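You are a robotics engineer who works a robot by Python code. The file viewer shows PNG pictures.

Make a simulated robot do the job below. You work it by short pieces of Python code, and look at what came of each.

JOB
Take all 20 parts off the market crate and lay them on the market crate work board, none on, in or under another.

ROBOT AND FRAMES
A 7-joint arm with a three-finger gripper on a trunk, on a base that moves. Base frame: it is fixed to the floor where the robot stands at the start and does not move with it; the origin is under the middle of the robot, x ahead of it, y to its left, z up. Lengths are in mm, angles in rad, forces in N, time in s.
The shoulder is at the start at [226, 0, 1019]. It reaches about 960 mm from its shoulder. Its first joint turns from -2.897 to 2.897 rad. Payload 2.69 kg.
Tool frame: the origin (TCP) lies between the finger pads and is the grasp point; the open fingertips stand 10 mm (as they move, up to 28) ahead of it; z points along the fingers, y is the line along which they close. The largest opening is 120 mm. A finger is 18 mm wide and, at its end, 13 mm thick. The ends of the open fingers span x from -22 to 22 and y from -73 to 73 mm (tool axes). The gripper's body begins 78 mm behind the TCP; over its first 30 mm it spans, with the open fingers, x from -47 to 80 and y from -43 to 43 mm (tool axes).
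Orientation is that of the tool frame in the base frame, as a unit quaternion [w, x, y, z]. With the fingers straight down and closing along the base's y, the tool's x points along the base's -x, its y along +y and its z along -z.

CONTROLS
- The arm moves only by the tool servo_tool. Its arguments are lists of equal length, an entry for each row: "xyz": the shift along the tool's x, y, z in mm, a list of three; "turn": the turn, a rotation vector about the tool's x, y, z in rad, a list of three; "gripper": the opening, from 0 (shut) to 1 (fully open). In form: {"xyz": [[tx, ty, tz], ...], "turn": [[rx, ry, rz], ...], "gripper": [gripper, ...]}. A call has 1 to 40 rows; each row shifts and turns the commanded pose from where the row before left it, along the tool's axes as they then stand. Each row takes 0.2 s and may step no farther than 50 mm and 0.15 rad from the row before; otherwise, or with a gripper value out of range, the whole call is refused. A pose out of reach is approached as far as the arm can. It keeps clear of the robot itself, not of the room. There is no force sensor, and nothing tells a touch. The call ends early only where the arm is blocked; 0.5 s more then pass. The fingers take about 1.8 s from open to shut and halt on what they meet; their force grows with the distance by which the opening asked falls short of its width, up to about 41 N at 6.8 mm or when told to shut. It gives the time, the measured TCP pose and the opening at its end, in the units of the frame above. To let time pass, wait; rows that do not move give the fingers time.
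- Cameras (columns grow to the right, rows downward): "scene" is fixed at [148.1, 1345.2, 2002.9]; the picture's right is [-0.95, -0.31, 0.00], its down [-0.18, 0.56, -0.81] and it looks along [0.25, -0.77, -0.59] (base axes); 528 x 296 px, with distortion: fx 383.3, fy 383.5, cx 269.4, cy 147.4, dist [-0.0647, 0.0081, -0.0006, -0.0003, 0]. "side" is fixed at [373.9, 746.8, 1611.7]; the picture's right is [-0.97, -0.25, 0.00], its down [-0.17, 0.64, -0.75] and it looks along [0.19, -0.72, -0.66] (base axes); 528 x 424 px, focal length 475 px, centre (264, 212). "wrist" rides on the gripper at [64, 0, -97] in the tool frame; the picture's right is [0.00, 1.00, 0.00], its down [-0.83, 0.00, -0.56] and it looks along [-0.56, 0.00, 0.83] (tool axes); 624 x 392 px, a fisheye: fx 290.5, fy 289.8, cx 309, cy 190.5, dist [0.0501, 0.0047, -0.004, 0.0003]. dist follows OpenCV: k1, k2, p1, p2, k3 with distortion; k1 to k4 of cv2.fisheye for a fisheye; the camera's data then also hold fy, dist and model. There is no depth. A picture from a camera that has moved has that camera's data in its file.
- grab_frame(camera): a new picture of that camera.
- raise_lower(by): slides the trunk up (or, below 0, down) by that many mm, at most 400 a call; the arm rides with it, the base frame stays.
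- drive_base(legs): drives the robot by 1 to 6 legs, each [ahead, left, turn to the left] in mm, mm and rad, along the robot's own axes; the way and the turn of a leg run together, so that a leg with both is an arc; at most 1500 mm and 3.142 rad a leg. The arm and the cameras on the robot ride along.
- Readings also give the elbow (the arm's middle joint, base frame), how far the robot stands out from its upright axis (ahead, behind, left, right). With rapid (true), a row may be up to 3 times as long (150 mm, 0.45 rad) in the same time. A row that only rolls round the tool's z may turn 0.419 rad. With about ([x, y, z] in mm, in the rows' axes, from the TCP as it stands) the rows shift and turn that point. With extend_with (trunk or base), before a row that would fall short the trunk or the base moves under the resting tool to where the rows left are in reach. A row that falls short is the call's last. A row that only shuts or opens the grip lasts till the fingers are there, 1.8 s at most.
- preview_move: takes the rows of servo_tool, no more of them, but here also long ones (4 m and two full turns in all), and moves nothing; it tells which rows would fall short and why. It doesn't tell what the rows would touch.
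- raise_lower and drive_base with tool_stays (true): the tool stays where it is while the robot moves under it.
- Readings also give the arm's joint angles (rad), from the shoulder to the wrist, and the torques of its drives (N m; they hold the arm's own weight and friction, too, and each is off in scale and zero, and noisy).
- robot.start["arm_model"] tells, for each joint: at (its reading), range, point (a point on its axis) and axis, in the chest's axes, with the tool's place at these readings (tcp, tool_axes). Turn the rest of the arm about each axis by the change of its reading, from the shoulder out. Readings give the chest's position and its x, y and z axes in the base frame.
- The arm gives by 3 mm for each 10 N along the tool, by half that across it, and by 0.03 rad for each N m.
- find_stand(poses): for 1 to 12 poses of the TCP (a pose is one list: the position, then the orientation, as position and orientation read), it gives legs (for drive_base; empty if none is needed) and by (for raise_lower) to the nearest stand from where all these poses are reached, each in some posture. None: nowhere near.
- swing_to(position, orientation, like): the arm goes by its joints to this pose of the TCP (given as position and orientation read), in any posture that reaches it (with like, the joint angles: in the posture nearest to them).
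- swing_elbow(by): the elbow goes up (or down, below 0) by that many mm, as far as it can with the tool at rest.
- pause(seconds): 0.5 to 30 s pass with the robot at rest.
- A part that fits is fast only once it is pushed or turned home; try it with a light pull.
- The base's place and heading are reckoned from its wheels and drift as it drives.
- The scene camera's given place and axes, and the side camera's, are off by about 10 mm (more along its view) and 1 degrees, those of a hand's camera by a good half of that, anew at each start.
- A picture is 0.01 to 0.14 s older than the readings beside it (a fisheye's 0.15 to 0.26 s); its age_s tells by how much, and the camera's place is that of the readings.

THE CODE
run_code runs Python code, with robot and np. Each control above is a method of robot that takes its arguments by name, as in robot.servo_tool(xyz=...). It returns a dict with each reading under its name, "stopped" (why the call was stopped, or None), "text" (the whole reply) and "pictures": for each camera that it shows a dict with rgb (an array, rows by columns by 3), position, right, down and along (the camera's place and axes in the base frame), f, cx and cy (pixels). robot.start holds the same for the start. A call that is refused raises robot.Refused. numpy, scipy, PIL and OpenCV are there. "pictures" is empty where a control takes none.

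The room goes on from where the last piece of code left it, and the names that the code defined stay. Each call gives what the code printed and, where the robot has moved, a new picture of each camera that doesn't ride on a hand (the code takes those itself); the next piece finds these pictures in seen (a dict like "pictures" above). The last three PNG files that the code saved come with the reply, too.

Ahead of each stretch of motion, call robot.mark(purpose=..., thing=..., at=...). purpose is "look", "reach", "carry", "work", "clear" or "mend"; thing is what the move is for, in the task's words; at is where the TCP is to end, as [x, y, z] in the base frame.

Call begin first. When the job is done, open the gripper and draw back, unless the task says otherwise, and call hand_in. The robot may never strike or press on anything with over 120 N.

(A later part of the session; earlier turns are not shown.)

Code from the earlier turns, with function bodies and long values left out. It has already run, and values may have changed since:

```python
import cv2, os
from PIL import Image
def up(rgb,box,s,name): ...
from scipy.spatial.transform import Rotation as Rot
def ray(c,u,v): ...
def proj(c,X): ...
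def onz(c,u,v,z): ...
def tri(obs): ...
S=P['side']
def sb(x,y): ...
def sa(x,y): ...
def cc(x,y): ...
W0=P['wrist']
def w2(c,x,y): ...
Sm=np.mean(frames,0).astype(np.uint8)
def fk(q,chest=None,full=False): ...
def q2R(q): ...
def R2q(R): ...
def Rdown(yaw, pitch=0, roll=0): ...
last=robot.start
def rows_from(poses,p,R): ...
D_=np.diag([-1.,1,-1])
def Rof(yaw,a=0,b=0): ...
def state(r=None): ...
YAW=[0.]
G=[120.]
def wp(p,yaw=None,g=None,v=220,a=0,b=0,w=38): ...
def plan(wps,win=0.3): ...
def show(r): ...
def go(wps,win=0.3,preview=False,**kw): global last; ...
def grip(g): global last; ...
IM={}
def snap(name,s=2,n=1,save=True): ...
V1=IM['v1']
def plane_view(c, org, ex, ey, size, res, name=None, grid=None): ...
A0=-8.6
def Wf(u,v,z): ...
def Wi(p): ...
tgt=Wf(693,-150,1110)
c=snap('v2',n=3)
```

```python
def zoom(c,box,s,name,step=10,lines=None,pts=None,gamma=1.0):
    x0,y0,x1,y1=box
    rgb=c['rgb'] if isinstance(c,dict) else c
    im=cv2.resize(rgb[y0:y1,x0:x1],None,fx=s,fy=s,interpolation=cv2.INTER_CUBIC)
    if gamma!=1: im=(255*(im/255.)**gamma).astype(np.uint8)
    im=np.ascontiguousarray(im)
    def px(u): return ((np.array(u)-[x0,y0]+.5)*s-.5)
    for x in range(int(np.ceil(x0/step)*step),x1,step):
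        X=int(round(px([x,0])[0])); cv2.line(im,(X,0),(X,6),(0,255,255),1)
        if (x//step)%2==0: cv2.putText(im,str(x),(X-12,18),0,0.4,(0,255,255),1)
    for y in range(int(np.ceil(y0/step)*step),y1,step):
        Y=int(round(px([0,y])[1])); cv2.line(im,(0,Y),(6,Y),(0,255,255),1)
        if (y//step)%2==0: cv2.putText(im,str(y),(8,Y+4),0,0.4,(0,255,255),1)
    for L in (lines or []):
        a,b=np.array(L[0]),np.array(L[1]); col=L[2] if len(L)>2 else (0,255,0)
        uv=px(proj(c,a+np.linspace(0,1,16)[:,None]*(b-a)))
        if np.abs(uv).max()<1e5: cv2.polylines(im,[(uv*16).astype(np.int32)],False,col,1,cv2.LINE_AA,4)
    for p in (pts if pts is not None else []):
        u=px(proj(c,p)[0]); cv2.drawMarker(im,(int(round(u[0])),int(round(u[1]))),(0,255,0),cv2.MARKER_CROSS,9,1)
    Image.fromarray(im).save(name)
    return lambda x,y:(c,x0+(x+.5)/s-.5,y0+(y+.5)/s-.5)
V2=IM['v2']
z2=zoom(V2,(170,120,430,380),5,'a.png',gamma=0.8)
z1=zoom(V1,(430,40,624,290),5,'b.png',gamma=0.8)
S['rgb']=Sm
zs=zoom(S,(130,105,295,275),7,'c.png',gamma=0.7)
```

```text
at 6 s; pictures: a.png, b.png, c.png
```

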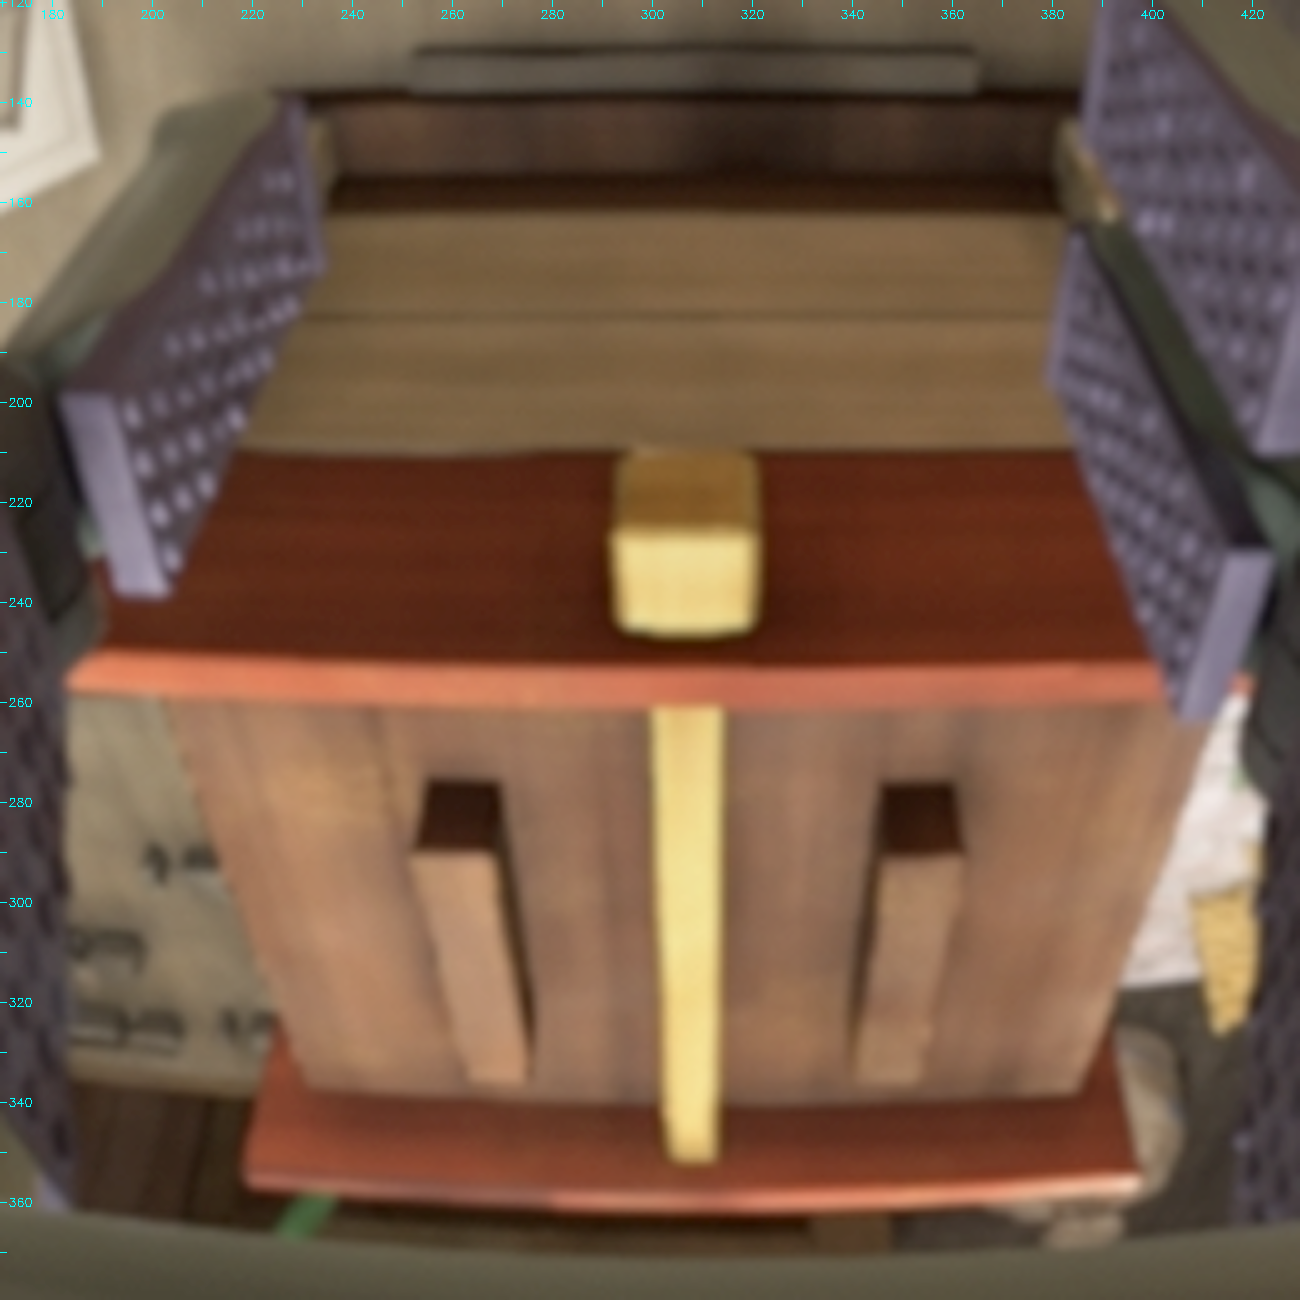

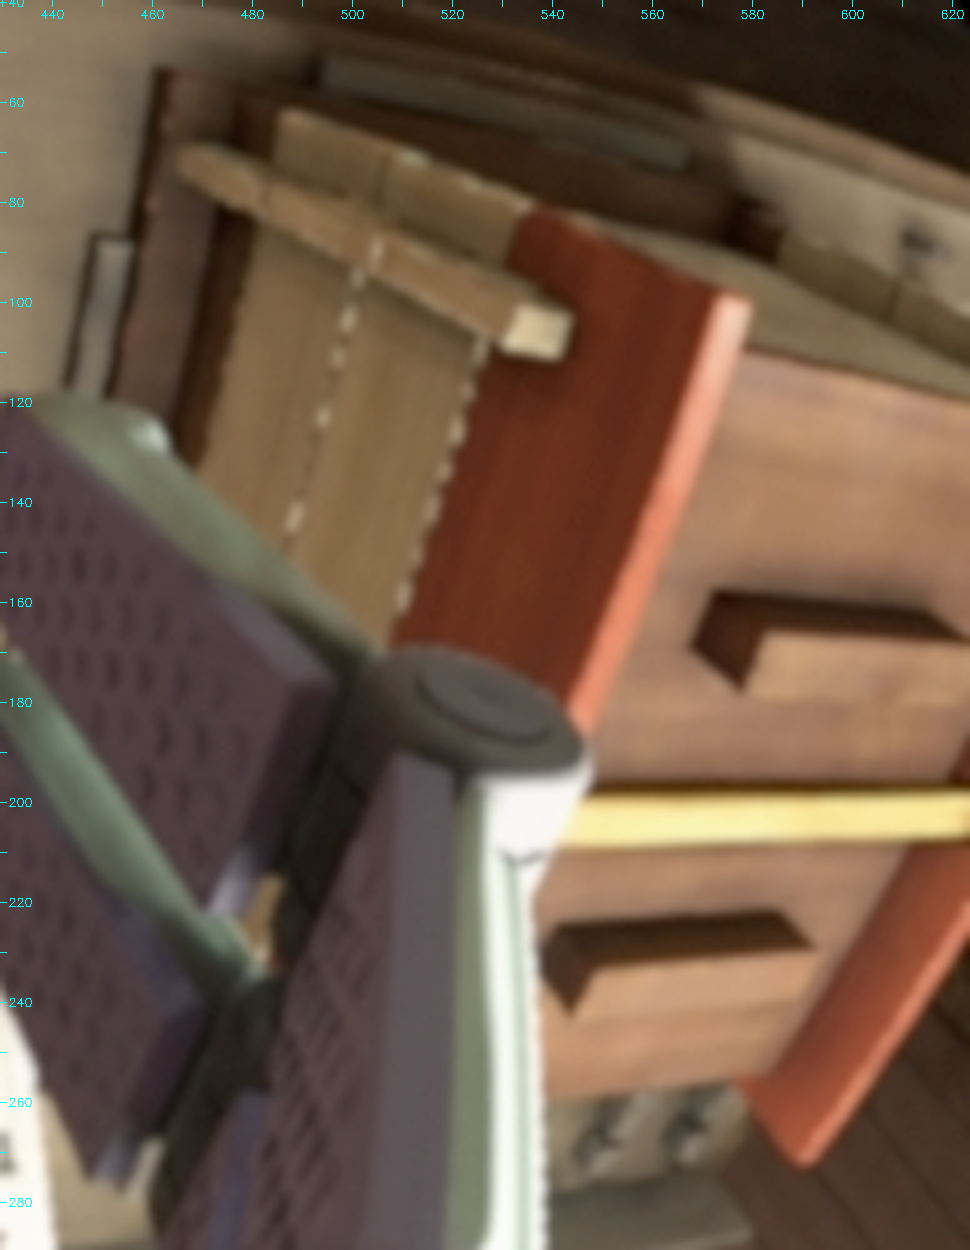

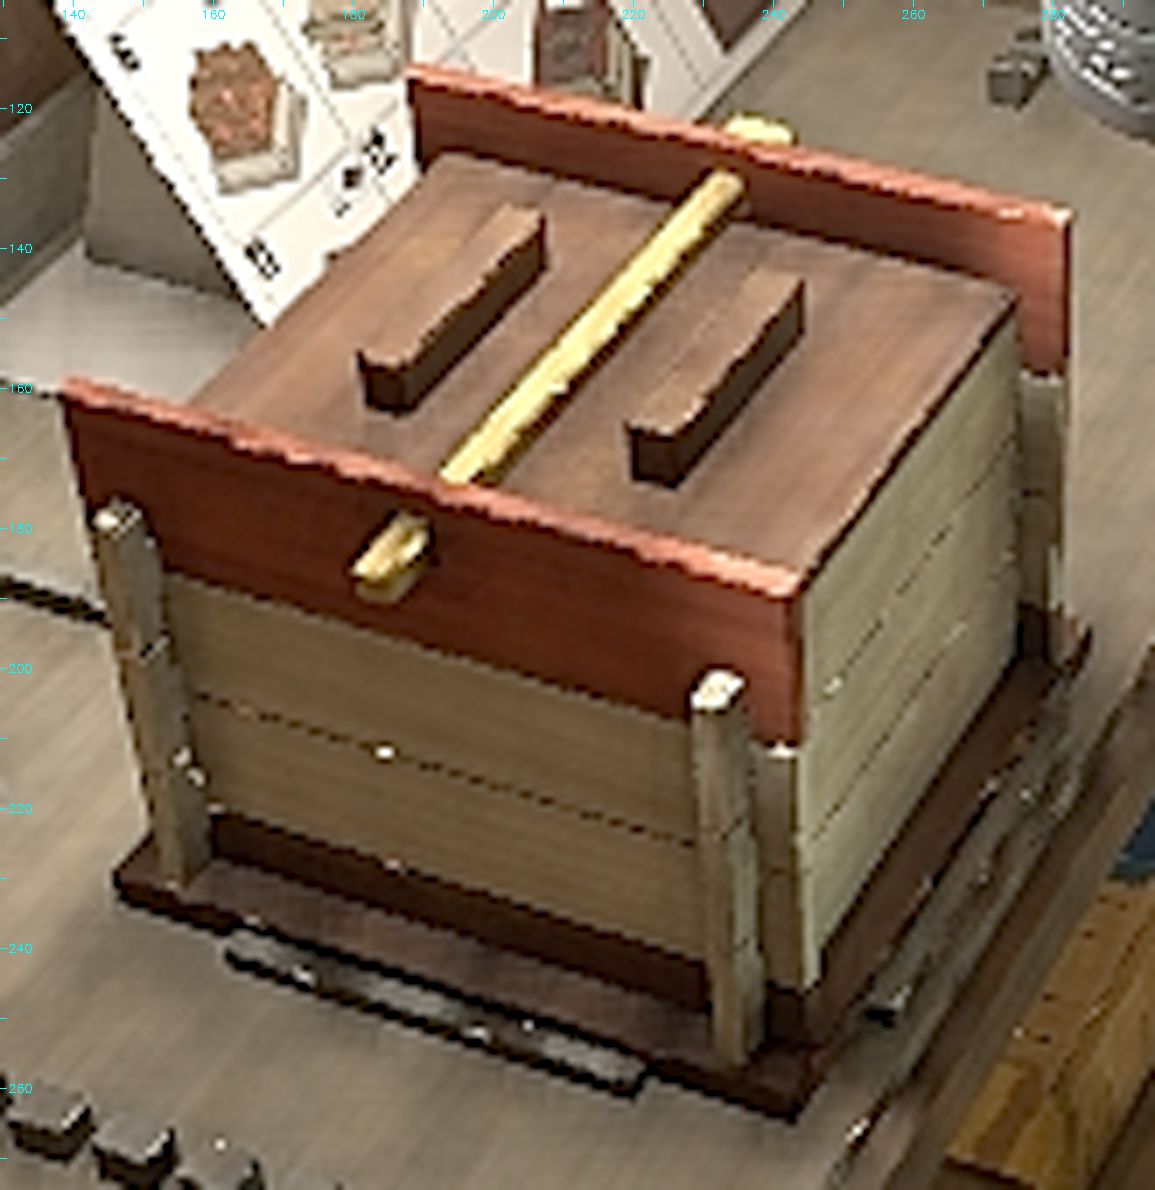

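```python
from scipy.optimize import least_squares
def corr(c,d):
    # d: 3 shift (camera axes, mm), 3 rot (camera axes, deg)
    M=np.array([c['right'],c['down'],c['along']]).T
    U,_,Vt=np.linalg.svd(M); M=U@Vt
    c2=dict(c); c2['position']=np.array(c['position'])+M@np.array(d[:3])
    M2=M@Rot.from_rotvec(np.radians(d[3:6])).as_matrix()
    c2['right'],c2['down'],c2['along']=M2.T
    return c2
par0=dict(cx=698,cy=-38,yaw=-8.6,L=122,Vr=100,t=8,zr=1049,hu=44,hw=7,hl=48,zh=1035,zl=1015,Ug=103,Lg=122,zg=1010,Bu=125,Bv=125,zb=859,z0=851,kw=10,kv0=-125,kv1=-105,kz1=1040,kz0=1020,ku=0,zt0=885,zrb=985,tip=135,zrod=1030)
OB=[]
def ob(zf,x,y,e,w=1.): OB.append((zf(x,y),e,w))
for x,y,e in [(67,688,'L,-Vr+t/2,zr'),(1252,690,'-L,-Vr+t/2,zr'),(245,1188,'L,Vr+t/2,zr'),(243,1172,'L,Vr-t/2,zr'),(1140,1190,'-L,Vr+t/2,zr'),
 (412,852,'hu+hw,-hl,zh'),(497,852,'hu-hw,-hl,zh'),(472,1083,'hu+hw,hl,zh'),(530,1083,'hu-hw,hl,zh'),(428,780,'hu+hw,-hl,zl'),(500,780,'hu-hw,-hl,zl'),
 (878,854,'-hu+hw,-hl,zh'),(964,854,'-hu-hw,-hl,zh'),(856,1085,'-hu+hw,hl,zh'),(917,1085,'-hu-hw,hl,zh'),(882,784,'-hu+hw,-hl,zl'),(956,784,'-hu-hw,-hl,zl'),
 (610,533,'ku+kw,kv0,kz1'),(763,533,'ku-kw,kv0,kz1'),(616,636,'ku+kw,kv1,kz1'),(759,636,'ku-kw,kv1,kz1'),(618,448,'ku+kw,kv0,kz0'),(758,448,'ku-kw,kv0,kz0'),(270,90,'Bu,-Bv,z0')]: ob(z2,x,y,e)
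for x,y,e in [(720,293,'-L,-Vr-t/2,zr'),(752,300,'-L,-Vr+t/2,zr'),(808,1165,'L,Vr+t/2,zr'),(765,632,'-hu-hw,-hl,zh'),(745,692,'-hu+hw,-hl,zh'),(715,591,'-hu-hw,-hl,zl'),(692,648,'-hu+hw,-hl,zl'),
 (598,968,'hu-hw,-hl,zh'),(572,1015,'hu+hw,-hl,zh'),(562,925,'hu-hw,-hl,zl'),(818,945,'hu-hw,hl,zh'),(775,911,'hu-hw,hl,zl'),(515,300,'-Ug-t/2,-Lg,zg'),(500,350,'-Ug+t/2,-Lg,zg'),(168,72,'-Bu,-Bv,zb'),(283,110,'-L,-Vr-t/2,zt0'),(530,210,'-L,-Vr-t/2,zrb')]: ob(z1,x,y,e)
for x,y,e in [(60,397,'L,Vr+t/2,zr'),(795,598,'-L,Vr+t/2,zr'),(406,80,'L,-Vr+t/2,zr'),(1068,222,'-L,-Vr+t/2,zr'),(358,360,'hu+hw,hl,zh'),(400,370,'hu-hw,hl,zh'),(508,204,'hu+hw,-hl,zh'),(545,212,'hu-hw,-hl,zh'),
 (626,428,'-hu+hw,hl,zh'),(672,437,'-hu-hw,hl,zh'),(805,277,'-hu-hw,-hl,zh'),(728,710,'-Ug-t/2,Lg,zg'),(693,703,'-Ug+t/2,Lg,zg'),(93,520,'Ug+t/2,Lg,zg'),(123,527,'Ug-t/2,Lg,zg'),(112,878,'Bu,Bv,zb'),(795,1102,'-Bu,Bv,zb'),(795,1120,'-Bu,Bv,z0'),(1092,632,'-Bu,-Bv,zb'),(803,988,'-L,Vr+t/2,zt0'),(797,752,'-L,Vr+t/2,zrb'),(375,585,'0,tip,zrod')]: ob(zs,x,y,e)
FREE=[[w2(W0,400,465),w2(V1,305,77)],[w2(W0,340,430),w2(V1,262,69)],[w2(W0,440,703),w2(V1,387,442)],[w2(W0,498,655),w2(V1,423,328),zs(1020,70)],[w2(V1,817,484),w2(V2,314,255)]][:4]
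keys=list(par0)
def CF(p,e):
    u,v,z=eval(e,{},p) if isinstance(e,str) else e; a=np.radians(p['yaw'])
    return np.array([p['cx']+u*np.cos(a)-v*np.sin(a),p['cy']+u*np.sin(a)+v*np.cos(a),z])
def res(x):
    p=dict(zip(keys,x)); n=len(keys); dw=x[n:n+6]; ds=x[n+6:n+12]; out=[]
    cache={}
    def cam(c):
        if id(c) not in cache: cache[id(c)]=corr(c,dw if c.get('model')=='fisheye' else ds)
        return cache[id(c)]
    for (c,u,v),e,w in OB: out+=list((proj(cam(c),CF(p,e))[0]-[u,v])*w/0.5)
    for i,F in enumerate(FREE):
        X=x[n+12+3*i:n+15+3*i]
        for c,u,v in F: out+=list((proj(cam(c),X)[0]-[u,v])/0.8)
    out+=list(dw/[3,3,3,.4,.4,.4])+list(ds/[8,8,14,.7,.7,.7])
    out+=[(p['kz1']-p['kz0']-2*p['kw'])/0.3,(p['kv1']+p['Vr']+p['t']/2)/2,(p['zrod']-(p['kz1']+p['kz0'])/2)/0.3]
    return np.array(out)
x0=np.r_[list(par0.values()),np.zeros(12),np.concatenate([tri(F)[0] for F in FREE])]
sol=least_squares(res,x0,loss='soft_l1')
n=len(keys); PAR=dict(zip(keys,sol.x)); DW=sol.x[n:n+6]; DS=sol.x[n+6:n+12]
sd=np.sqrt(np.diag(np.linalg.inv(sol.jac.T@sol.jac)))
print({k:(round(v,1),round(s,1)) for k,v,s in zip(keys,sol.x.tolist(),sd.tolist())})
print(np.round(DW,2).tolist(),np.round(sd[n:n+6],2).tolist(),np.round(DS,2).tolist(),sol.x[n+12:]); r_=res(sol.x); print(np.sqrt(np.mean(r_**2)),np.abs(r_).max())
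```

```text
{'cx': (697.9, 1.3), 'cy': (-41.6, 2.0), 'yaw': (-8.6, 0.2), 'L': (118.9, 1.1), 'Vr': (98.4, 1.1), 't': (9.9, 0.5), 'zr': (1042.7, 4.8), 'hu': (45.3, 0.4), 'hw': (7.3, 0.2), 'hl': (45.6, 0.5), 'zh': (1036.5, 4.8), 'zl': (1019.0, 4.9), 'Ug': (99.0, 0.9), 'Lg': (118.4, 1.5), 'zg': (1007.8, 5.0), 'Bu': (122.6, 1.3), 'Bv': (122.5, 1.3), 'zb': (859.2, 5.7), 'z0': (848.0, 6.4), 'kw': (11.6, 0.2), 'kv0': (-126.2, 1.8), 'kv1': (-104.5, 1.8), 'kz1': (1036.4, 5.0), 'kz0': (1013.5, 5.1), 'ku': (0.3, 0.4), 'zt0': (889.0, 5.5), 'zrb': (988.1, 5.1), 'tip': (127.2, 2.1), 'zrod': (1025.0, 5.1)}
[-1.2, 4.86, 2.44, 0.63, -0.33, -0.03] [1.3, 2.64, 3.77, 0.17, 0.18, 0.16] [-2.3, -1.2, -0.98, -0.15, -0.18, -0.25] [ 477.1 -552.5  852.6  460.4 -591.4  841.7  780.8 -592.1  857.6  676.6 -519.5  858.1]
4.352678256292429 47.961778747552444
at 6 s; pictures: none, as the robot has not moved
```

```python
def cam(c): return corr(c,DW if c.get('model')=='fisheye' else DS)
for (c,u,v),e,w in OB:
    d=proj(cam(c),CF(PAR,e))[0]-[u,v]
    if np.abs(d).max()>1.0: print('V2' if c is V2 else 'V1' if c is V1 else 'S',e,d)
print(r_[2*len(OB):])
```

```text
V2 L,-Vr+t/2,zr [-10.9  -0.4]
V2 -L,-Vr+t/2,zr [24.   0.3]
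V2 L,Vr+t/2,zr [ 1.  -0.6]
V2 hu-hw,-hl,zh [-1.1  0.3]
V2 -hu+hw,-hl,zh [2.5 0.3]
V2 Bu,-Bv,z0 [-4.4  0.2]
V1 L,Vr+t/2,zr [ 0.5 -1.5]
V1 -hu+hw,-hl,zh [-1.2 -0.2]
V1 hu-hw,hl,zh [1.1 1. ]
V1 hu-hw,hl,zl [ 1.9 -0.4]
V1 -L,-Vr-t/2,zt0 [0. 1.]
S -L,-Vr+t/2,zr [-0.7  1.2]
S -Bu,Bv,z0 [-0.  1.]
S -L,Vr+t/2,zrb [ 0.1 -1.1]
[-0.4  0.1  0.5 -0.1  0.  -0.  -0.   0.   0.3 -0.1 -0.3  0.1  0.2 -0.4  0.   0.2  0.1 -0.6 -0.4  1.6  0.8  1.6 -0.8 -0.1 -0.3 -0.2 -0.1 -0.2 -0.3
 -0.4 -0.7 -0.6  0.1]
at 6 s; pictures: none, as the robot has not moved
```

```python
OB=[o for o in OB if not(o[0][0] is V2 and o[1] in ('L,-Vr+t/2,zr','-L,-Vr+t/2,zr','Bu,-Bv,z0'))]
W0['tcp']=np.array(robot.start['position']);W0['R']=q2R(robot.start['orientation']);W0['open']=120.1
def toolcam(c):
    R=c['R']; d=dict(c); d['position']=R.T@(c['position']-c['tcp'])
    for k in ('right','down','along'): d[k]=R.T@c[k]
    return d
for c in (W0,V1,V2):
    t_=toolcam(c); print(np.round(t_['position'],2).tolist(),np.round(t_['right'],4).tolist(),np.round(t_['down'],4).tolist())
tc=toolcam(W0)
pts=[(x,-60,10) for x in (-9,9)]+[(x,60,10) for x in (-22,-4,4,22)]
zl=zoom(tc,(70,140,200,280),7,'a.png',pts=pts,gamma=0.6)
zr=zoom(tc,(420,115,560,305),6,'b.png',pts=pts,gamma=0.6)
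```

```text
[64.4, 1.53, -96.9] [0.002, 1.0, 0.0018] [-0.8309, 0.0026, -0.5564]
[64.96, 0.96, -96.52] [0.0045, 0.9999, -0.0019] [-0.8314, 0.0027, -0.5558]
[63.77, -0.34, -97.1] [0.0018, 1.0, 0.0014] [-0.8321, 0.0023, -0.5547]
at 6 s; pictures: a.png, b.png
```

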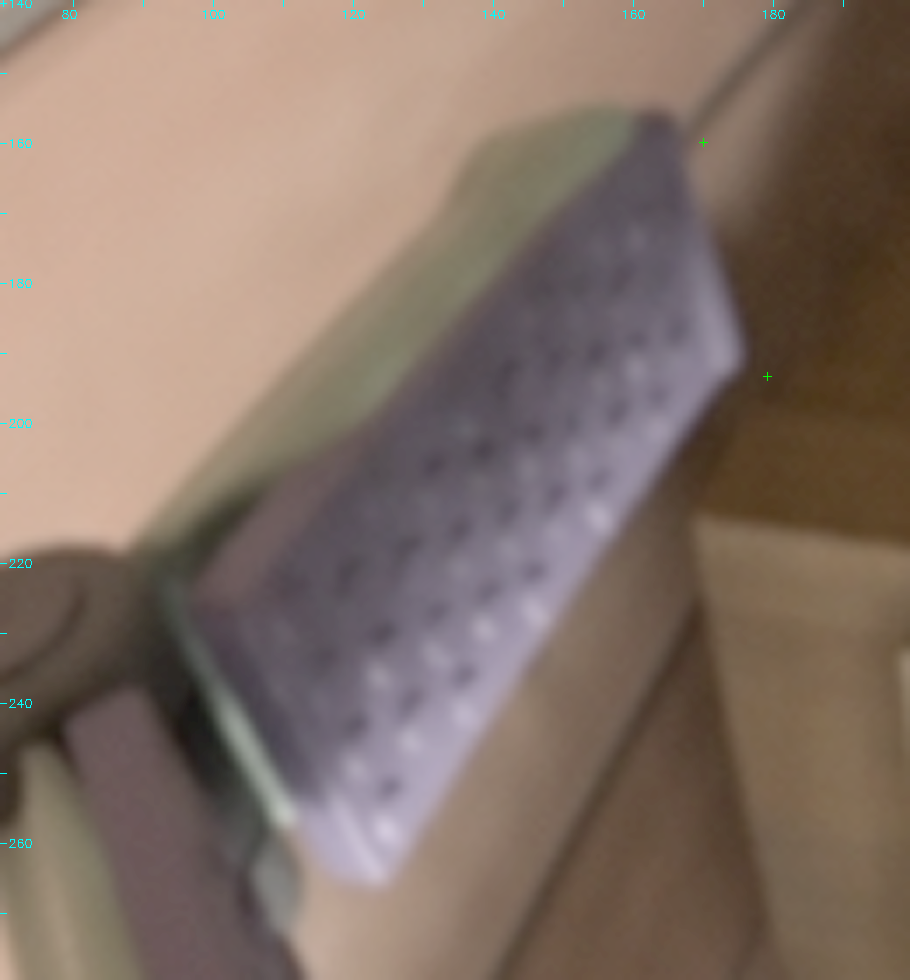

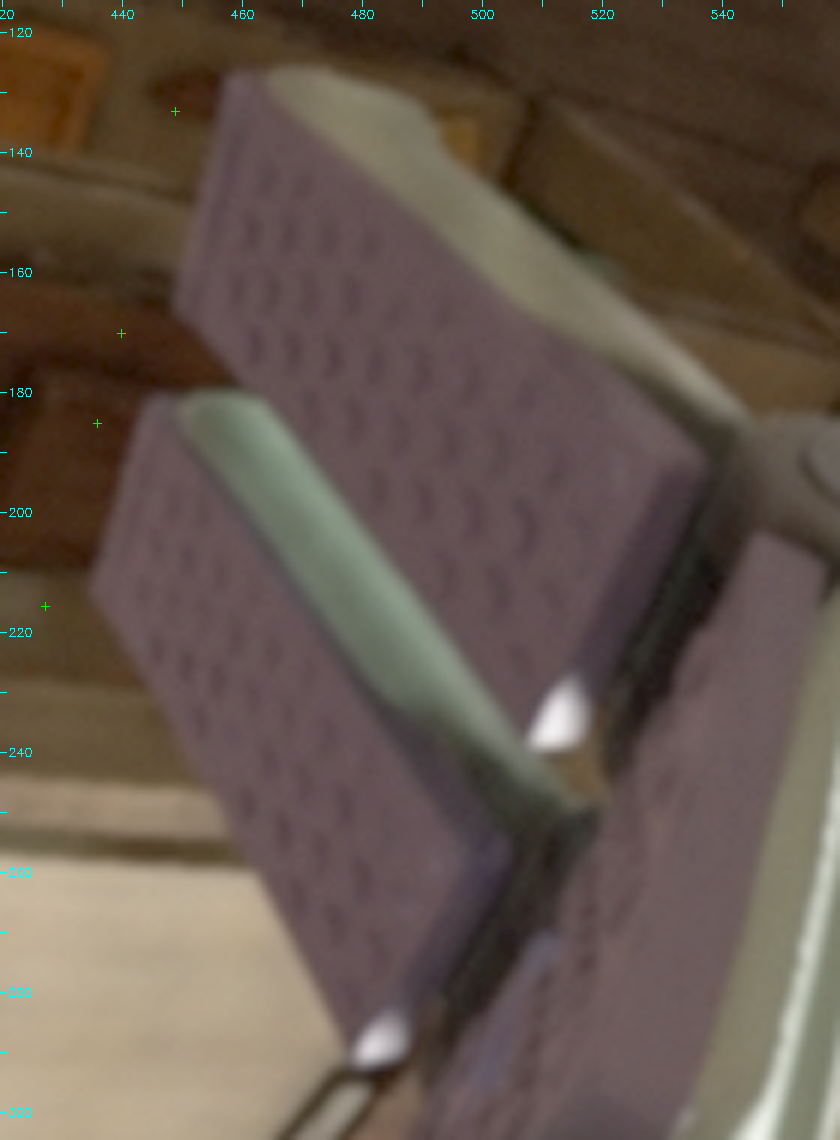

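```python
TC0=dict(W0); TC0.update(position=np.array([64.3,0,-96.9]),right=np.array([0,1.,0]),down=np.array([-0.8318,0,-0.5551]),along=np.array([-0.5551,0,0.8318]))
FING=[(zl(672,108)[1:],(9,-60,10)),(zl(746,360)[1:],(-9,-60,10)),(zr(228,68)[1:],(22,60,10)),(zr(170,305)[1:],(4,60,10)),(zr(147,393)[1:],(-4,60,10)),(zr(90,588)[1:],(-22,60,10))]
def avgcam(c):
    # average the camera pose given with the picture and the one from the TCP reading
    if c.get('avg'): return c
    M1=np.array([c['right'],c['down'],c['along']]).T; M2=c['R']@np.array([TC0['right'],TC0['down'],TC0['along']]).T
    U,_,Vt=np.linalg.svd(M1+M2); M=U@Vt
    c['position']=(np.array(c['position'])+c['tcp']+c['R']@TC0['position'])/2
    c['right'],c['down'],c['along']=M.T; c['avg']=True
    return c
for c in (W0,V1,V2): avgcam(c)
def res2(x):
    n=len(keys); dw=x[n:n+6]; t_=corr(TC0,dw)
    return np.r_[res(x),np.concatenate([(proj(t_,X)[0]-np.array(uv))/1.0 for uv,X in FING])]
sol=least_squares(res2,sol.x,loss='soft_l1')
n=len(keys); PAR=dict(zip(keys,sol.x)); DW=sol.x[n:n+6]; DS=sol.x[n+6:n+12]
sd=np.sqrt(np.diag(np.linalg.inv(sol.jac.T@sol.jac)))
print({k:(round(v,1),round(s,1)) for k,v,s in zip(keys,sol.x.tolist(),sd.tolist())})
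print(np.round(DW,2).tolist(),np.round(sd[n:n+6],2).tolist(),np.round(DS,2).tolist(),sol.x[n+12:]); r_=res2(sol.x); print(np.sqrt(np.mean(r_**2)),np.abs(r_).max(),r_[-12:])
TC=corr(TC0,DW); print(TC['position'])
# finger tip z at other openings
for c,o,uvs in [(V1,99.8,[(388,294),(404,362),(862,238),(846,312),(840,345),(824,408)]),(V2,69.9,[(459,278),(471,346),(782,224),(None,None),(None,None),(758,392)])]:
    for (u,v),(_,X) in zip(uvs,FING):
        if u is None: continue
        o_,d=ray(TC,*w2(c,u,v)[1:]); y=np.sign(X[1])*o/2
        print(o,X,o_+d*(y-o_[1])/d[1],o_+d*(X[0]-o_[0])/d[0])
```

```text
{'cx': (694.7, 0.6), 'cy': (-49.0, 1.2), 'yaw': (-8.7, 0.2), 'L': (116.1, 0.5), 'Vr': (96.4, 0.7), 't': (9.4, 0.5), 'zr': (1044.6, 1.1), 'hu': (44.0, 0.3), 'hw': (7.1, 0.2), 'hl': (44.3, 0.4), 'zh': (1038.2, 1.1), 'zl': (1021.1, 1.2), 'Ug': (96.5, 0.6), 'Lg': (115.2, 1.2), 'zg': (1010.4, 1.5), 'Bu': (119.6, 0.8), 'Bv': (119.4, 1.0), 'zb': (865.6, 2.1), 'z0': (858.1, 2.6), 'kw': (11.2, 0.2), 'kv0': (-122.9, 1.4), 'kv1': (-101.9, 1.5), 'kz1': (1038.4, 1.8), 'kz0': (1016.3, 2.0), 'ku': (0.1, 0.4), 'zt0': (895.3, 2.2), 'zrb': (991.7, 1.6), 'tip': (123.7, 1.8), 'zrod': (1027.4, 1.9)}
[1.06, 2.67, 5.98, 0.46, -0.36, 0.04] [0.41, 0.39, 0.47, 0.16, 0.12, 0.12] [-0.41, -12.66, 29.16, -0.3, -0.19, -0.2] [ 478.  -551.5  848.3  461.1 -590.4  837.3  781.8 -591.9  854.1  676.2 -518.4  856.4]
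0.975447711522572 4.988676443528675 [ 1.   0.1  0.  -0.5 -0.1 -0.   0.2 -0.4 -0.1  0.8  0.2  0.6]
[ 58.8   1.1 -93.4]
99.8 (9, -60, 10) [  9.1 -49.9  17.3] [  9.  -50.   17.4]
99.8 (-9, -60, 10) [ -8.8 -49.9  18. ] [ -9.  -50.1  18.3]
99.8 (22, 60, 10) [22.6 49.9 15. ] [22.  50.7 16.8]
99.8 (4, 60, 10) [ 5.1 49.9 16. ] [ 4.  50.9 18.3]
99.8 (-4, 60, 10) [-2.9 49.9 15.5] [-4.  50.8 17.4]
99.8 (-22, 60, 10) [-21.1  49.9  16.6] [-22.   50.5  17.8]
69.9 (9, -60, 10) [  9.8 -35.   23.1] [  9.  -35.6  25. ]
69.9 (-9, -60, 10) [ -8.5 -35.   24.7] [ -9.  -35.2  25.6]
69.9 (22, 60, 10) [22.1 35.  23.4] [22.  35.  23.7]
69.9 (-22, 60, 10) [-21.7  35.   24.5] [-22.   35.1  24.9]
at 6 s; pictures: none, as the robot has not moved
```

```python
def K(u,v,z): return CF(PAR,(u,v,z))
def Ki(p):
    a=np.radians(PAR['yaw']); d=np.array(p)[:2]-[PAR['cx'],PAR['cy']]
    return np.array([d[0]*np.cos(a)+d[1]*np.sin(a),-d[0]*np.sin(a)+d[1]*np.cos(a),p[2]])
A0=PAR['yaw']
robot.mark(purpose='reach',thing='locking rod of the market crate',at=K(0,-126,1045).tolist())
go([wp(K(0,-127,1082),A0+90,44,v=150)])
V3=avgcam(snap('v3',n=3,save=False))
def box(u0,u1,v0,v1,z0,z1,col=(0,255,0),F=None):
    F=F or K; L=[]
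    for z in (z0,z1):
        c=[(u0,v0),(u1,v0),(u1,v1),(u0,v1)]
        L+=[(F(*c[i],z),F(*c[(i+1)%4],z),col) for i in range(4)]
    L+=[(F(u,v,z0),F(u,v,z1),col) for u in (u0,u1) for v in (v0,v1)]
    return L
p=PAR
L=box(-p['kw'],p['kw'],p['kv0'],p['kv1'],p['kz0'],p['kz1'])+box(-p['L'],p['L'],-p['Vr']-p['t']/2,-p['Vr']+p['t']/2,p['zrb'],p['zr'])+box(p['hu']-p['hw'],p['hu']+p['hw'],-p['hl'],p['hl'],p['zl'],p['zh'])+box(-p['hu']-p['hw'],-p['hu']+p['hw'],-p['hl'],p['hl'],p['zl'],p['zh'])
z3=zoom(cam(V3),(110,50,510,380),3,'a.png',lines=L,gamma=0.8)
z3=zoom(V3,(210,110,410,330),6,'b.png',gamma=0.8)
```

```text
t 7.0 pos [ 676.9 -175.  1084.1] ypr [80.92, -0.26, -0.22] open 43.7 elbow [519.3, 125.3, 1189.4] q [-0.5, 2.04, 1.23, 1.53, 1.1, 1.89, 0.55] tq [0.84, 23.73, -11.49, -6.83, -0.24, -0.53, -0.03] chestz 1017.9 
   err [ 1.3 -0.4  2.1]
at 7 s; pictures: scene, side, a.png, b.png
```

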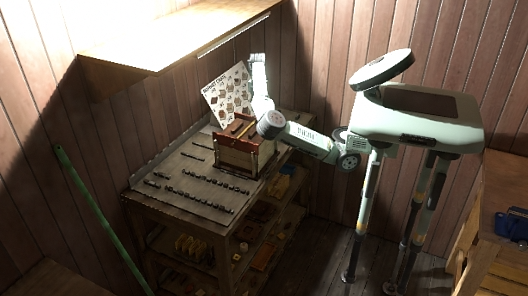

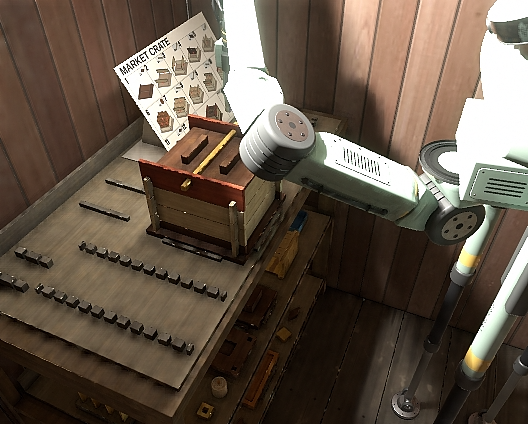

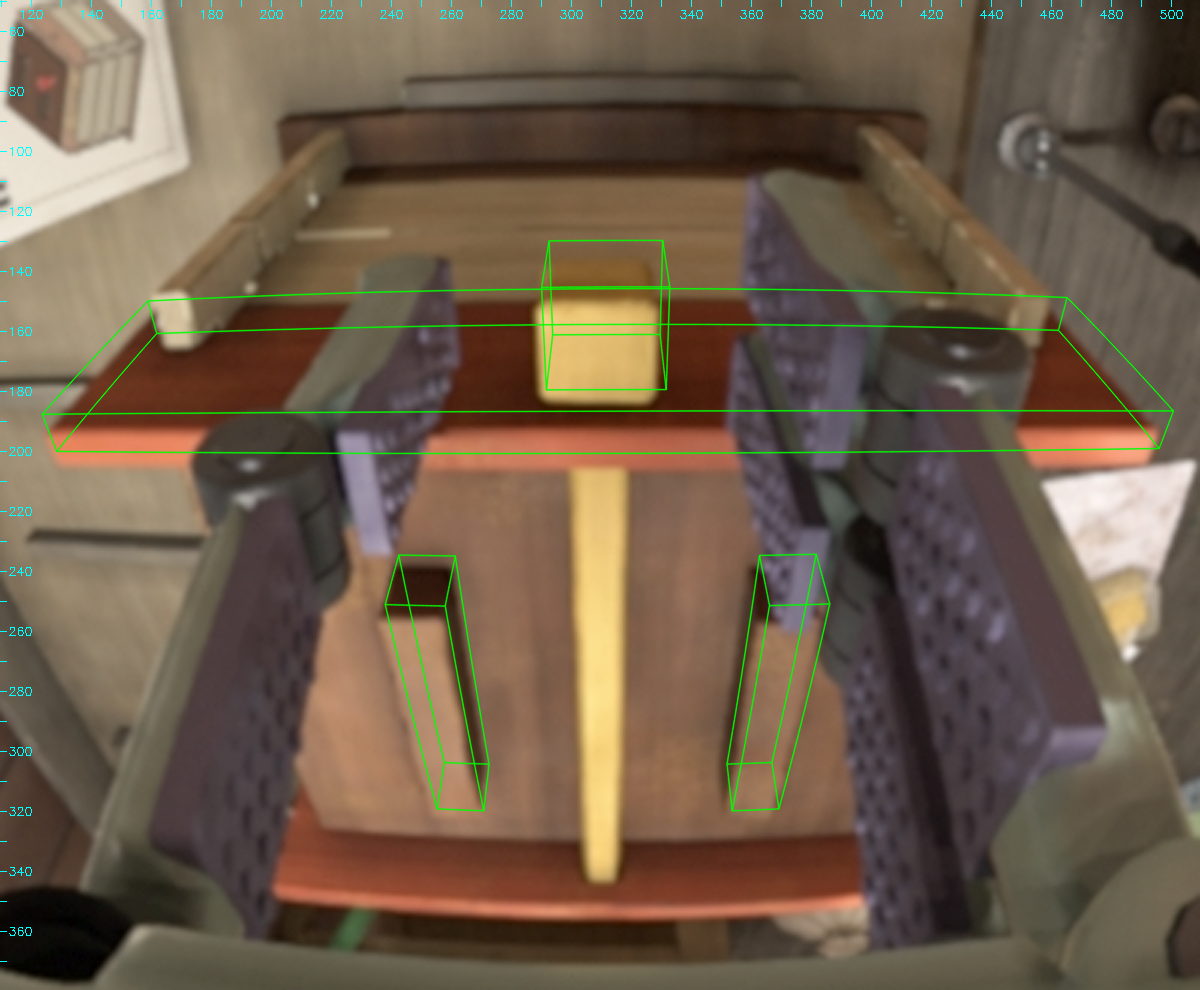

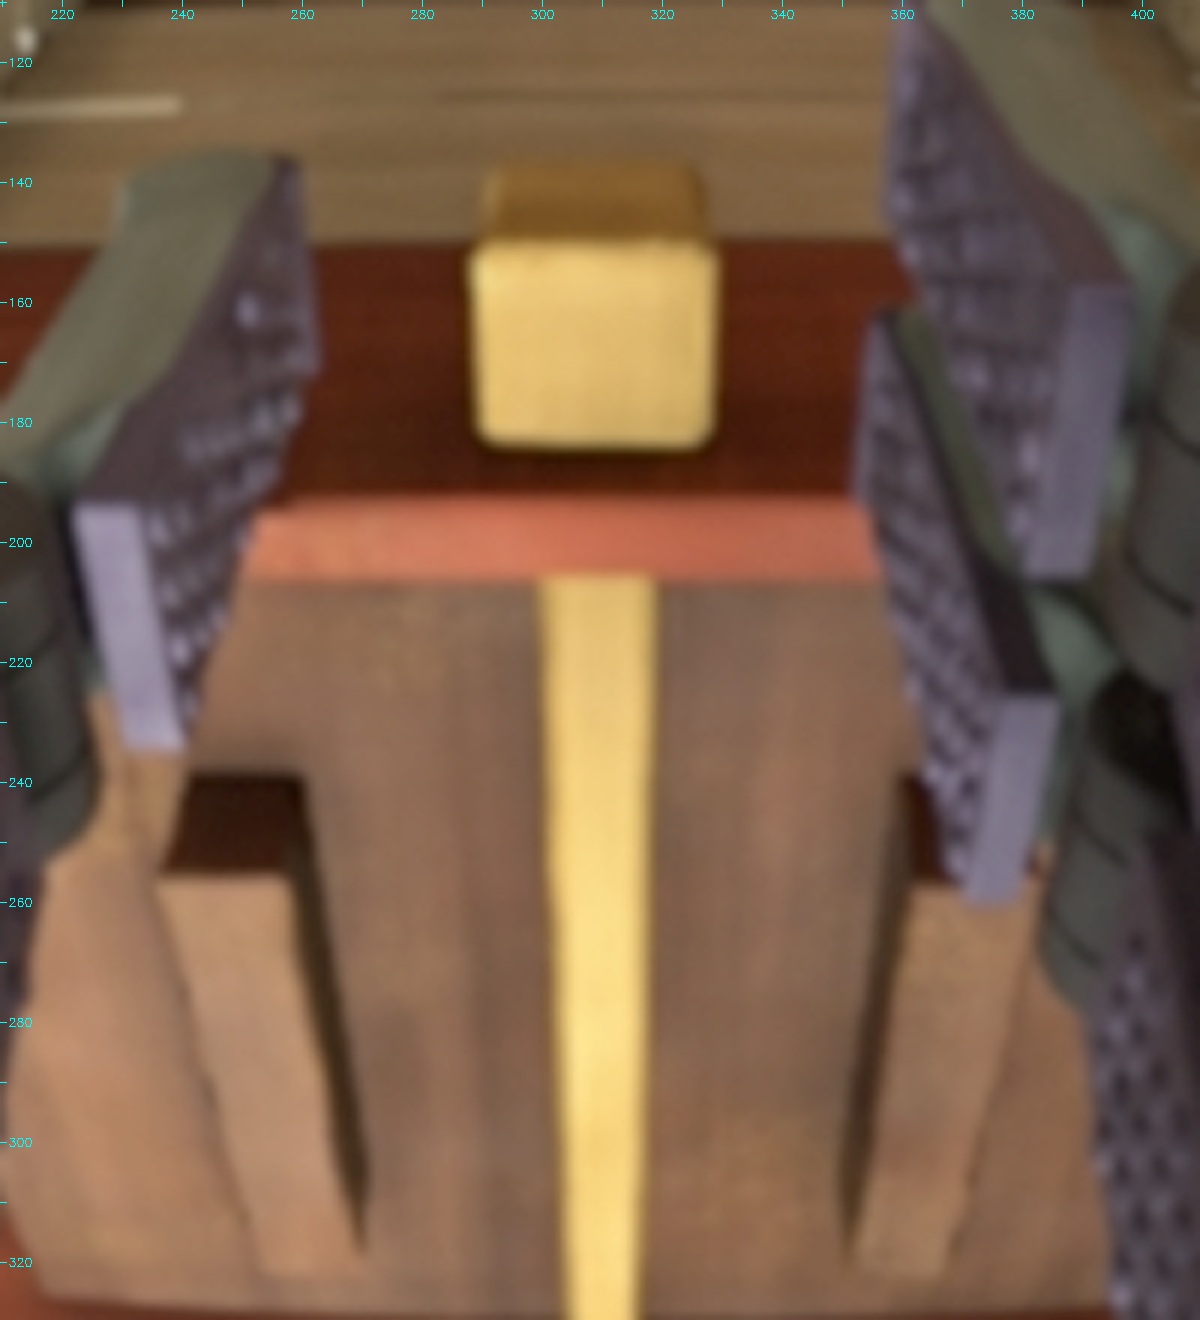

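```python
def zf(c,x0,y0,s): return lambda x,y:(c,x0+(x+.5)/s-.5,y0+(y+.5)/s-.5)
za=zf(V3,110,50,3); zb_=zf(V3,210,110,6)
for x,y,e in [(47,432,'L,-Vr-t/2,zr'),(58,462,'L,-Vr+t/2,zr'),(1160,428,'-L,-Vr-t/2,zr'),(1152,462,'-L,-Vr+t/2,zr'),(273,897,'L,Vr+t/2,zr'),(157,297,'Ug+t/2,-Lg,zg'),(192,293,'Ug-t/2,-Lg,zg'),(278,120,'Bu,-Bv,zb'),(926,117,'-Bu,-Bv,zb'),(345,132,'Ug-t/2,-Lg,zb'),(858,130,'-Ug+t/2,-Lg,zb')]: ob(za,x,y,e,0.7)
for x,y,e in [(466,242,'ku+kw,kv0,kz1'),(720,240,'ku-kw,kv0,kz1'),(474,450,'ku+kw,kv1,kz1'),(714,450,'ku-kw,kv1,kz1'),(487,158,'ku+kw,kv0,kz0'),(700,158,'ku-kw,kv0,kz0'),(160,878,'hu+hw,-hl,zh'),(288,877,'hu-hw,-hl,zh'),(262,1274,'hu+hw,hl,zh'),(362,1274,'hu-hw,hl,zh'),(190,773,'hu+hw,-hl,zl'),(303,773,'hu-hw,-hl,zl'),(918,880,'-hu+hw,-hl,zh'),(852,1275,'-hu+hw,hl,zh'),(945,1277,'-hu-hw,hl,zh'),(903,772,'-hu+hw,-hl,zl')]: ob(zb_,x,y,e)
FREE.append([w2(V2,378,302),za(190,163)])
PRI=[lambda p:(p['kz1']-p['kz0']-2*p['kw'])/0.3, lambda p:(p['zrod']-(p['kz1']+p['kz0'])/2)/0.3]
def BA(verbose=True):
    global PAR,DW,DS,TC,NUI,FX
    keys=list(PAR); n=len(keys)
    ims=[]
    for c in [o[0][0] for o in OB]+[o[0] for F in FREE for o in F]:
        if c.get('model')=='fisheye' and not any(c is k for k in ims): ims.append(c)
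    m=len(ims)
    codes=[compile(e,'e','eval') for _,e,_ in OB]
    groups={}
    for i,o in enumerate(OB): groups.setdefault(id(o[0][0]),[]).append(i)
    UV=np.array([o[0][1:] for o in OB]); Wt=np.array([o[2] for o in OB])
    def f(x):
        p=dict(zip(keys,x)); dw=x[n:n+6]; ds=x[n+6:n+12]; nu=x[n+12:n+12+6*m].reshape(m,6); fx=x[n+12+6*m:].reshape(-1,3)
        cams={id(c):corr(c,dw+nu[i]) for i,c in enumerate(ims)}; cams[id(S)]=corr(S,ds)
        X=np.array([eval(cd,{},p) for cd in codes],float); a=np.radians(p['yaw'])
        X=np.stack([p['cx']+X[:,0]*np.cos(a)-X[:,1]*np.sin(a),p['cy']+X[:,0]*np.sin(a)+X[:,1]*np.cos(a),X[:,2]],1)
        r=np.zeros((len(OB),2))
        for k,ix in groups.items(): r[ix]=(proj(cams[k],X[ix])-UV[ix])*Wt[ix,None]/0.5
        out=[r.ravel()]
        for F,Xf in zip(FREE,fx):
            for c,u,v in F: out.append((proj(cams[id(c)],Xf)[0]-[u,v])/0.7)
        t_=corr(TC0,dw); out.append(((proj(t_,[X for _,X in FING])-np.array([uv for uv,_ in FING]))/1.0).ravel())
        out+=[dw/[3,3,4,.4,.4,.4],ds/[8,8,14,.7,.7,.7],(nu/[.6,.6,.6,.15,.15,.15]).ravel(),[g(p) for g in PRI]]
        return np.concatenate(out)
    x0=np.r_[list(PAR.values()),DW,DS,np.concatenate([c.get('nu',np.zeros(6)) for c in ims]),np.concatenate([tri(F)[0] for F in FREE])]
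    sol=least_squares(f,x0,loss='soft_l1',f_scale=2,x_scale='jac',max_nfev=30)
    x=sol.x; sd=np.sqrt(np.diag(np.linalg.pinv(sol.jac.T@sol.jac)))
    PAR=dict(zip(keys,x[:n].tolist())); DW=x[n:n+6]; DS=x[n+6:n+12]; TC=corr(TC0,DW); FX=x[n+12+6*m:].reshape(-1,3)
    for i,c in enumerate(ims): c['nu']=x[n+12+6*i:n+18+6*i]
    r=f(x)
    if verbose:
        print({k:(round(v,1),round(s,1)) for k,v,s in zip(keys,x.tolist(),sd.tolist())})
        print('DW',np.round(DW,2).tolist(),'DS',np.round(DS,2).tolist(),'rms',np.sqrt(np.mean(r**2)))
        for c in ims: print('  nu',np.round(c['nu'],2).tolist())
        for i,o in enumerate(OB):
            if np.abs(r[2*i:2*i+2]).max()>3.5: print('  out',i,o[1],r[2*i:2*i+2]*0.5/o[2])
        print(np.array([Ki(X) for X in FX]))
def cam(c): return corr(c,DW+c.get('nu',0) if c.get('model')=='fisheye' else DS)
BA()
print('tcp in crate frame',Ki(last['position']))
print([Ki(c['position']) for c in (cam(V3),)])
```

```text
{'cx': (697.0, 0.8), 'cy': (-43.2, 1.5), 'yaw': (-8.7, 0.2), 'L': (118.2, 0.6), 'Vr': (98.0, 0.7), 't': (8.8, 0.3), 'zr': (1041.2, 1.0), 'hu': (44.8, 0.3), 'hw': (7.4, 0.1), 'hl': (44.7, 0.3), 'zh': (1034.9, 1.0), 'zl': (1016.9, 1.1), 'Ug': (98.4, 0.6), 'Lg': (116.2, 0.8), 'zg': (1005.5, 1.1), 'Bu': (121.9, 0.7), 'Bv': (122.2, 0.9), 'zb': (860.5, 1.9), 'z0': (852.8, 2.5), 'kw': (11.2, 0.1), 'kv0': (-125.8, 1.0), 'kv1': (-104.3, 1.1), 'kz1': (1035.4, 1.3), 'kz0': (1013.4, 1.5), 'ku': (0.3, 0.2), 'zt0': (888.7, 1.9), 'zrb': (986.7, 1.4), 'tip': (126.0, 1.7), 'zrod': (1024.4, 1.4)}
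DW [0.77, 2.98, 6.0, 0.62, -0.24, 0.05] DS [-1.63, -2.52, 10.25, -0.18, -0.21, -0.13] rms 0.9350095027010137
  nu [-0.81, 0.83, 0.07, -0.03, -0.14, 0.06]
  nu [-0.04, -0.48, -0.2, 0.03, 0.05, -0.07]
  nu [0.24, -0.68, -0.06, 0.17, -0.06, -0.02]
  nu [-0.02, 0.05, -0.03, -0.01, 0.01, -0.04]
  out 9 -hu+hw,-hl,zh [2.2 0.5]
[[-140.1 -534.9  848.5]
 [-150.8 -575.8  837.5]
 [ 166.2 -528.2  853. ]
 [  51.4 -472.1  854.8]
 [ 164.8 -107.1  856.2]]
tcp in crate frame [   0.2 -133.3 1084.1]
[array([  -1.6, -192.6, 1176.8])]
at 7 s; pictures: none, as the robot has not moved
```

```python
def meas(r=None):
    r=r or last
    e=Rot.from_matrix(q2R(r['orientation'])@D_).as_euler('ZYX',degrees=True)
    y=e[0]+360*np.round((YAW[0]-e[0])/360)
    return np.array([*r['position'],y,e[1],e[2],G[0]])
BASIS=meas(); BASIS[:3]=V3['position']-V3['R']@TC0['position']; BASIS[3:6]=(BASIS[3:6]+[81.3,0,0])/2
def state(r=None): return BASIS.copy()
def show(r):
    s=meas(r)
    print('t %.1f'%r['t'],'K',Ki(s[:3]),'ypr',np.round(s[3:6],2).tolist(),'open',r['opening'],'elbow',r['elbow'],'q',np.round(r['joint angles'],2).tolist(),'tq',r['joint torques'],'chestz',r['chest position'][2],'STOP:' +str(r['stopped']) if r['stopped'] else '')
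def go(wps,win=0.3,preview=False,gain=0.4,**kw):
    global last,BASIS
    s,out=plan(wps,win)
    rows=rows_from([(o[:3],Rof(*o[3:6]),o[6]) for o in out],s[:3],Rof(*s[3:6]))
    n=len(out)
    if preview:
        print(n,'rows',robot.preview_move(**{k:v[:40] for k,v in rows.items()})['text']); return
    for i in range(0,n,40):
        r=robot.servo_tool(**{k:v[i:i+40] for k,v in rows.items()},**kw); last=r
        j=min(i+40,n)-1
        YAW[0]=out[j][3];G[0]=out[j][6]
        if r['stopped']: 
            BASIS=meas(); show(r); print(r['text']); raise RuntimeError('stopped')
    e=meas()-out[-1]
    BASIS=out[-1]+gain*e
    show(r); print('   err',np.round(np.r_[Rof(A0)[:2,:2].T@e[:2]*[-1,1],e[2:6]],2).tolist())
    return r
def grip(g):
    global last
    last=robot.servo_tool(xyz=[[0,0,0]],turn=[[0,0,0]],gripper=[g/120]); G[0]=g; BASIS[6]=g; show(last); return last
A0=PAR['yaw']
robot.mark(purpose='reach',thing='locking rod of the market crate',at=K(0.3,-126.5,1042.5).tolist())
go([wp(K(0.3,-127,1070),A0+90,38,v=70),wp(K(0.3,-126.5,1042.5),A0+90,36,v=70)])
grip(16)
c=avgcam(snap('v4',n=2,save=False))
zoom(c,(190,110,430,330),4,'a.png',gamma=0.8)
```

```text
t 8.3 K [  -1.5 -128.7 1041.7] ypr [81.4, 0.02, 0.32] open 36.7 elbow [523.0, 138.5, 1168.7] q [-0.54, 1.98, 1.26, 1.62, 1.13, 1.83, 0.52] tq [0.89, 23.38, -12.71, -6.81, -0.13, -0.57, 0.01] chestz 1017.9 
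   err [-1.83, -2.15, -0.8, 0.14, 0.02, 0.32]
t 9.5 K [  -1.5 -128.7 1041.7] ypr [81.4, 0.02, 0.32] open 22.3 elbow [524.2, 140.2, 1169.7] q [-0.54, 1.98, 1.26, 1.62, 1.13, 1.83, 0.52] tq [0.62, 23.76, -12.26, -6.22, -0.11, -0.55, -0.12] chestz 1017.9
at 10 s; pictures: scene, side, a.png
```

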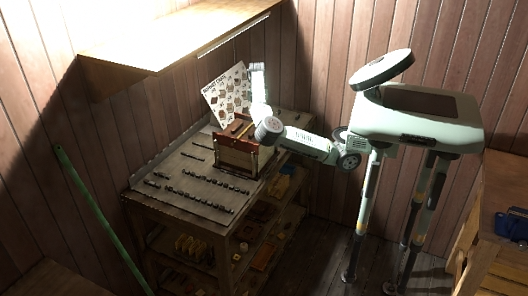

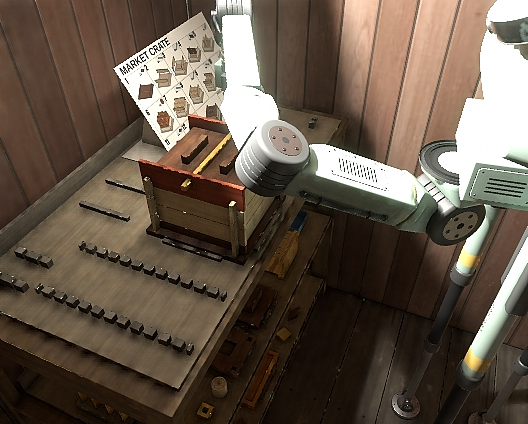

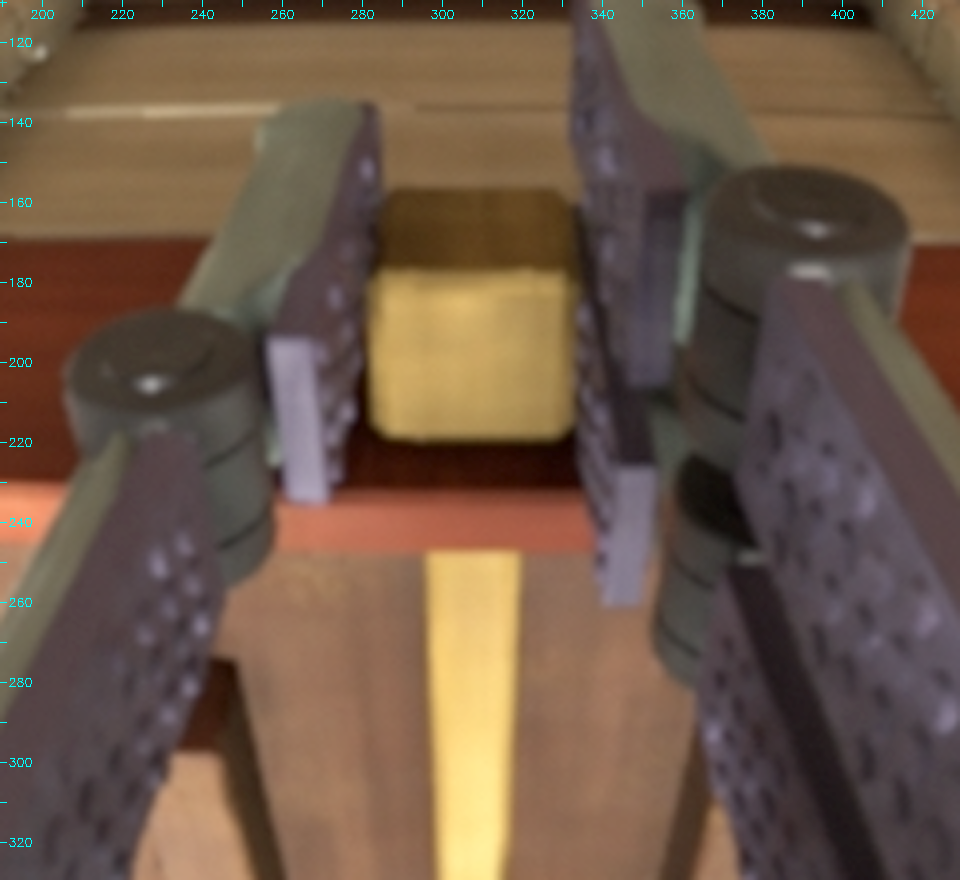

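```python
b=Ki(BASIS[:3]); print(b)
robot.mark(purpose='work',thing='locking rod of the market crate',at=K(b[0],-372,b[2]).tolist())
go([wp(K(b[0],b[1]-60,b[2]),v=60)],gain=0.2)
c=avgcam(snap('v5',n=2,save=False))
p=PAR
L=box(-p['L'],p['L'],-p['Vr']-p['t']/2,-p['Vr']+p['t']/2,p['zrb'],p['zr'])+box(p['hu']-p['hw'],p['hu']+p['hw'],-p['hl'],p['hl'],p['zl'],p['zh'])
zoom(cam(c),(130,90,490,380),3,'a.png',gamma=0.8,lines=L)
```

```text
[  -0.4 -127.4 1042.2]
t 11.2 K [  -0.9 -188.4 1040.9] ypr [81.4, -0.25, -0.06] open 22.3 elbow [536.5, 91.4, 1178.7] q [-0.39, 2.0, 1.31, 1.56, 1.13, 1.81, 0.44] tq [0.17, 23.83, -12.7, -6.67, -0.27, -0.6, -0.09] chestz 1017.9 
   err [-0.52, -1.0, -1.28, 0.08, -0.25, -0.06]
at 11 s; pictures: scene, side, a.png
```

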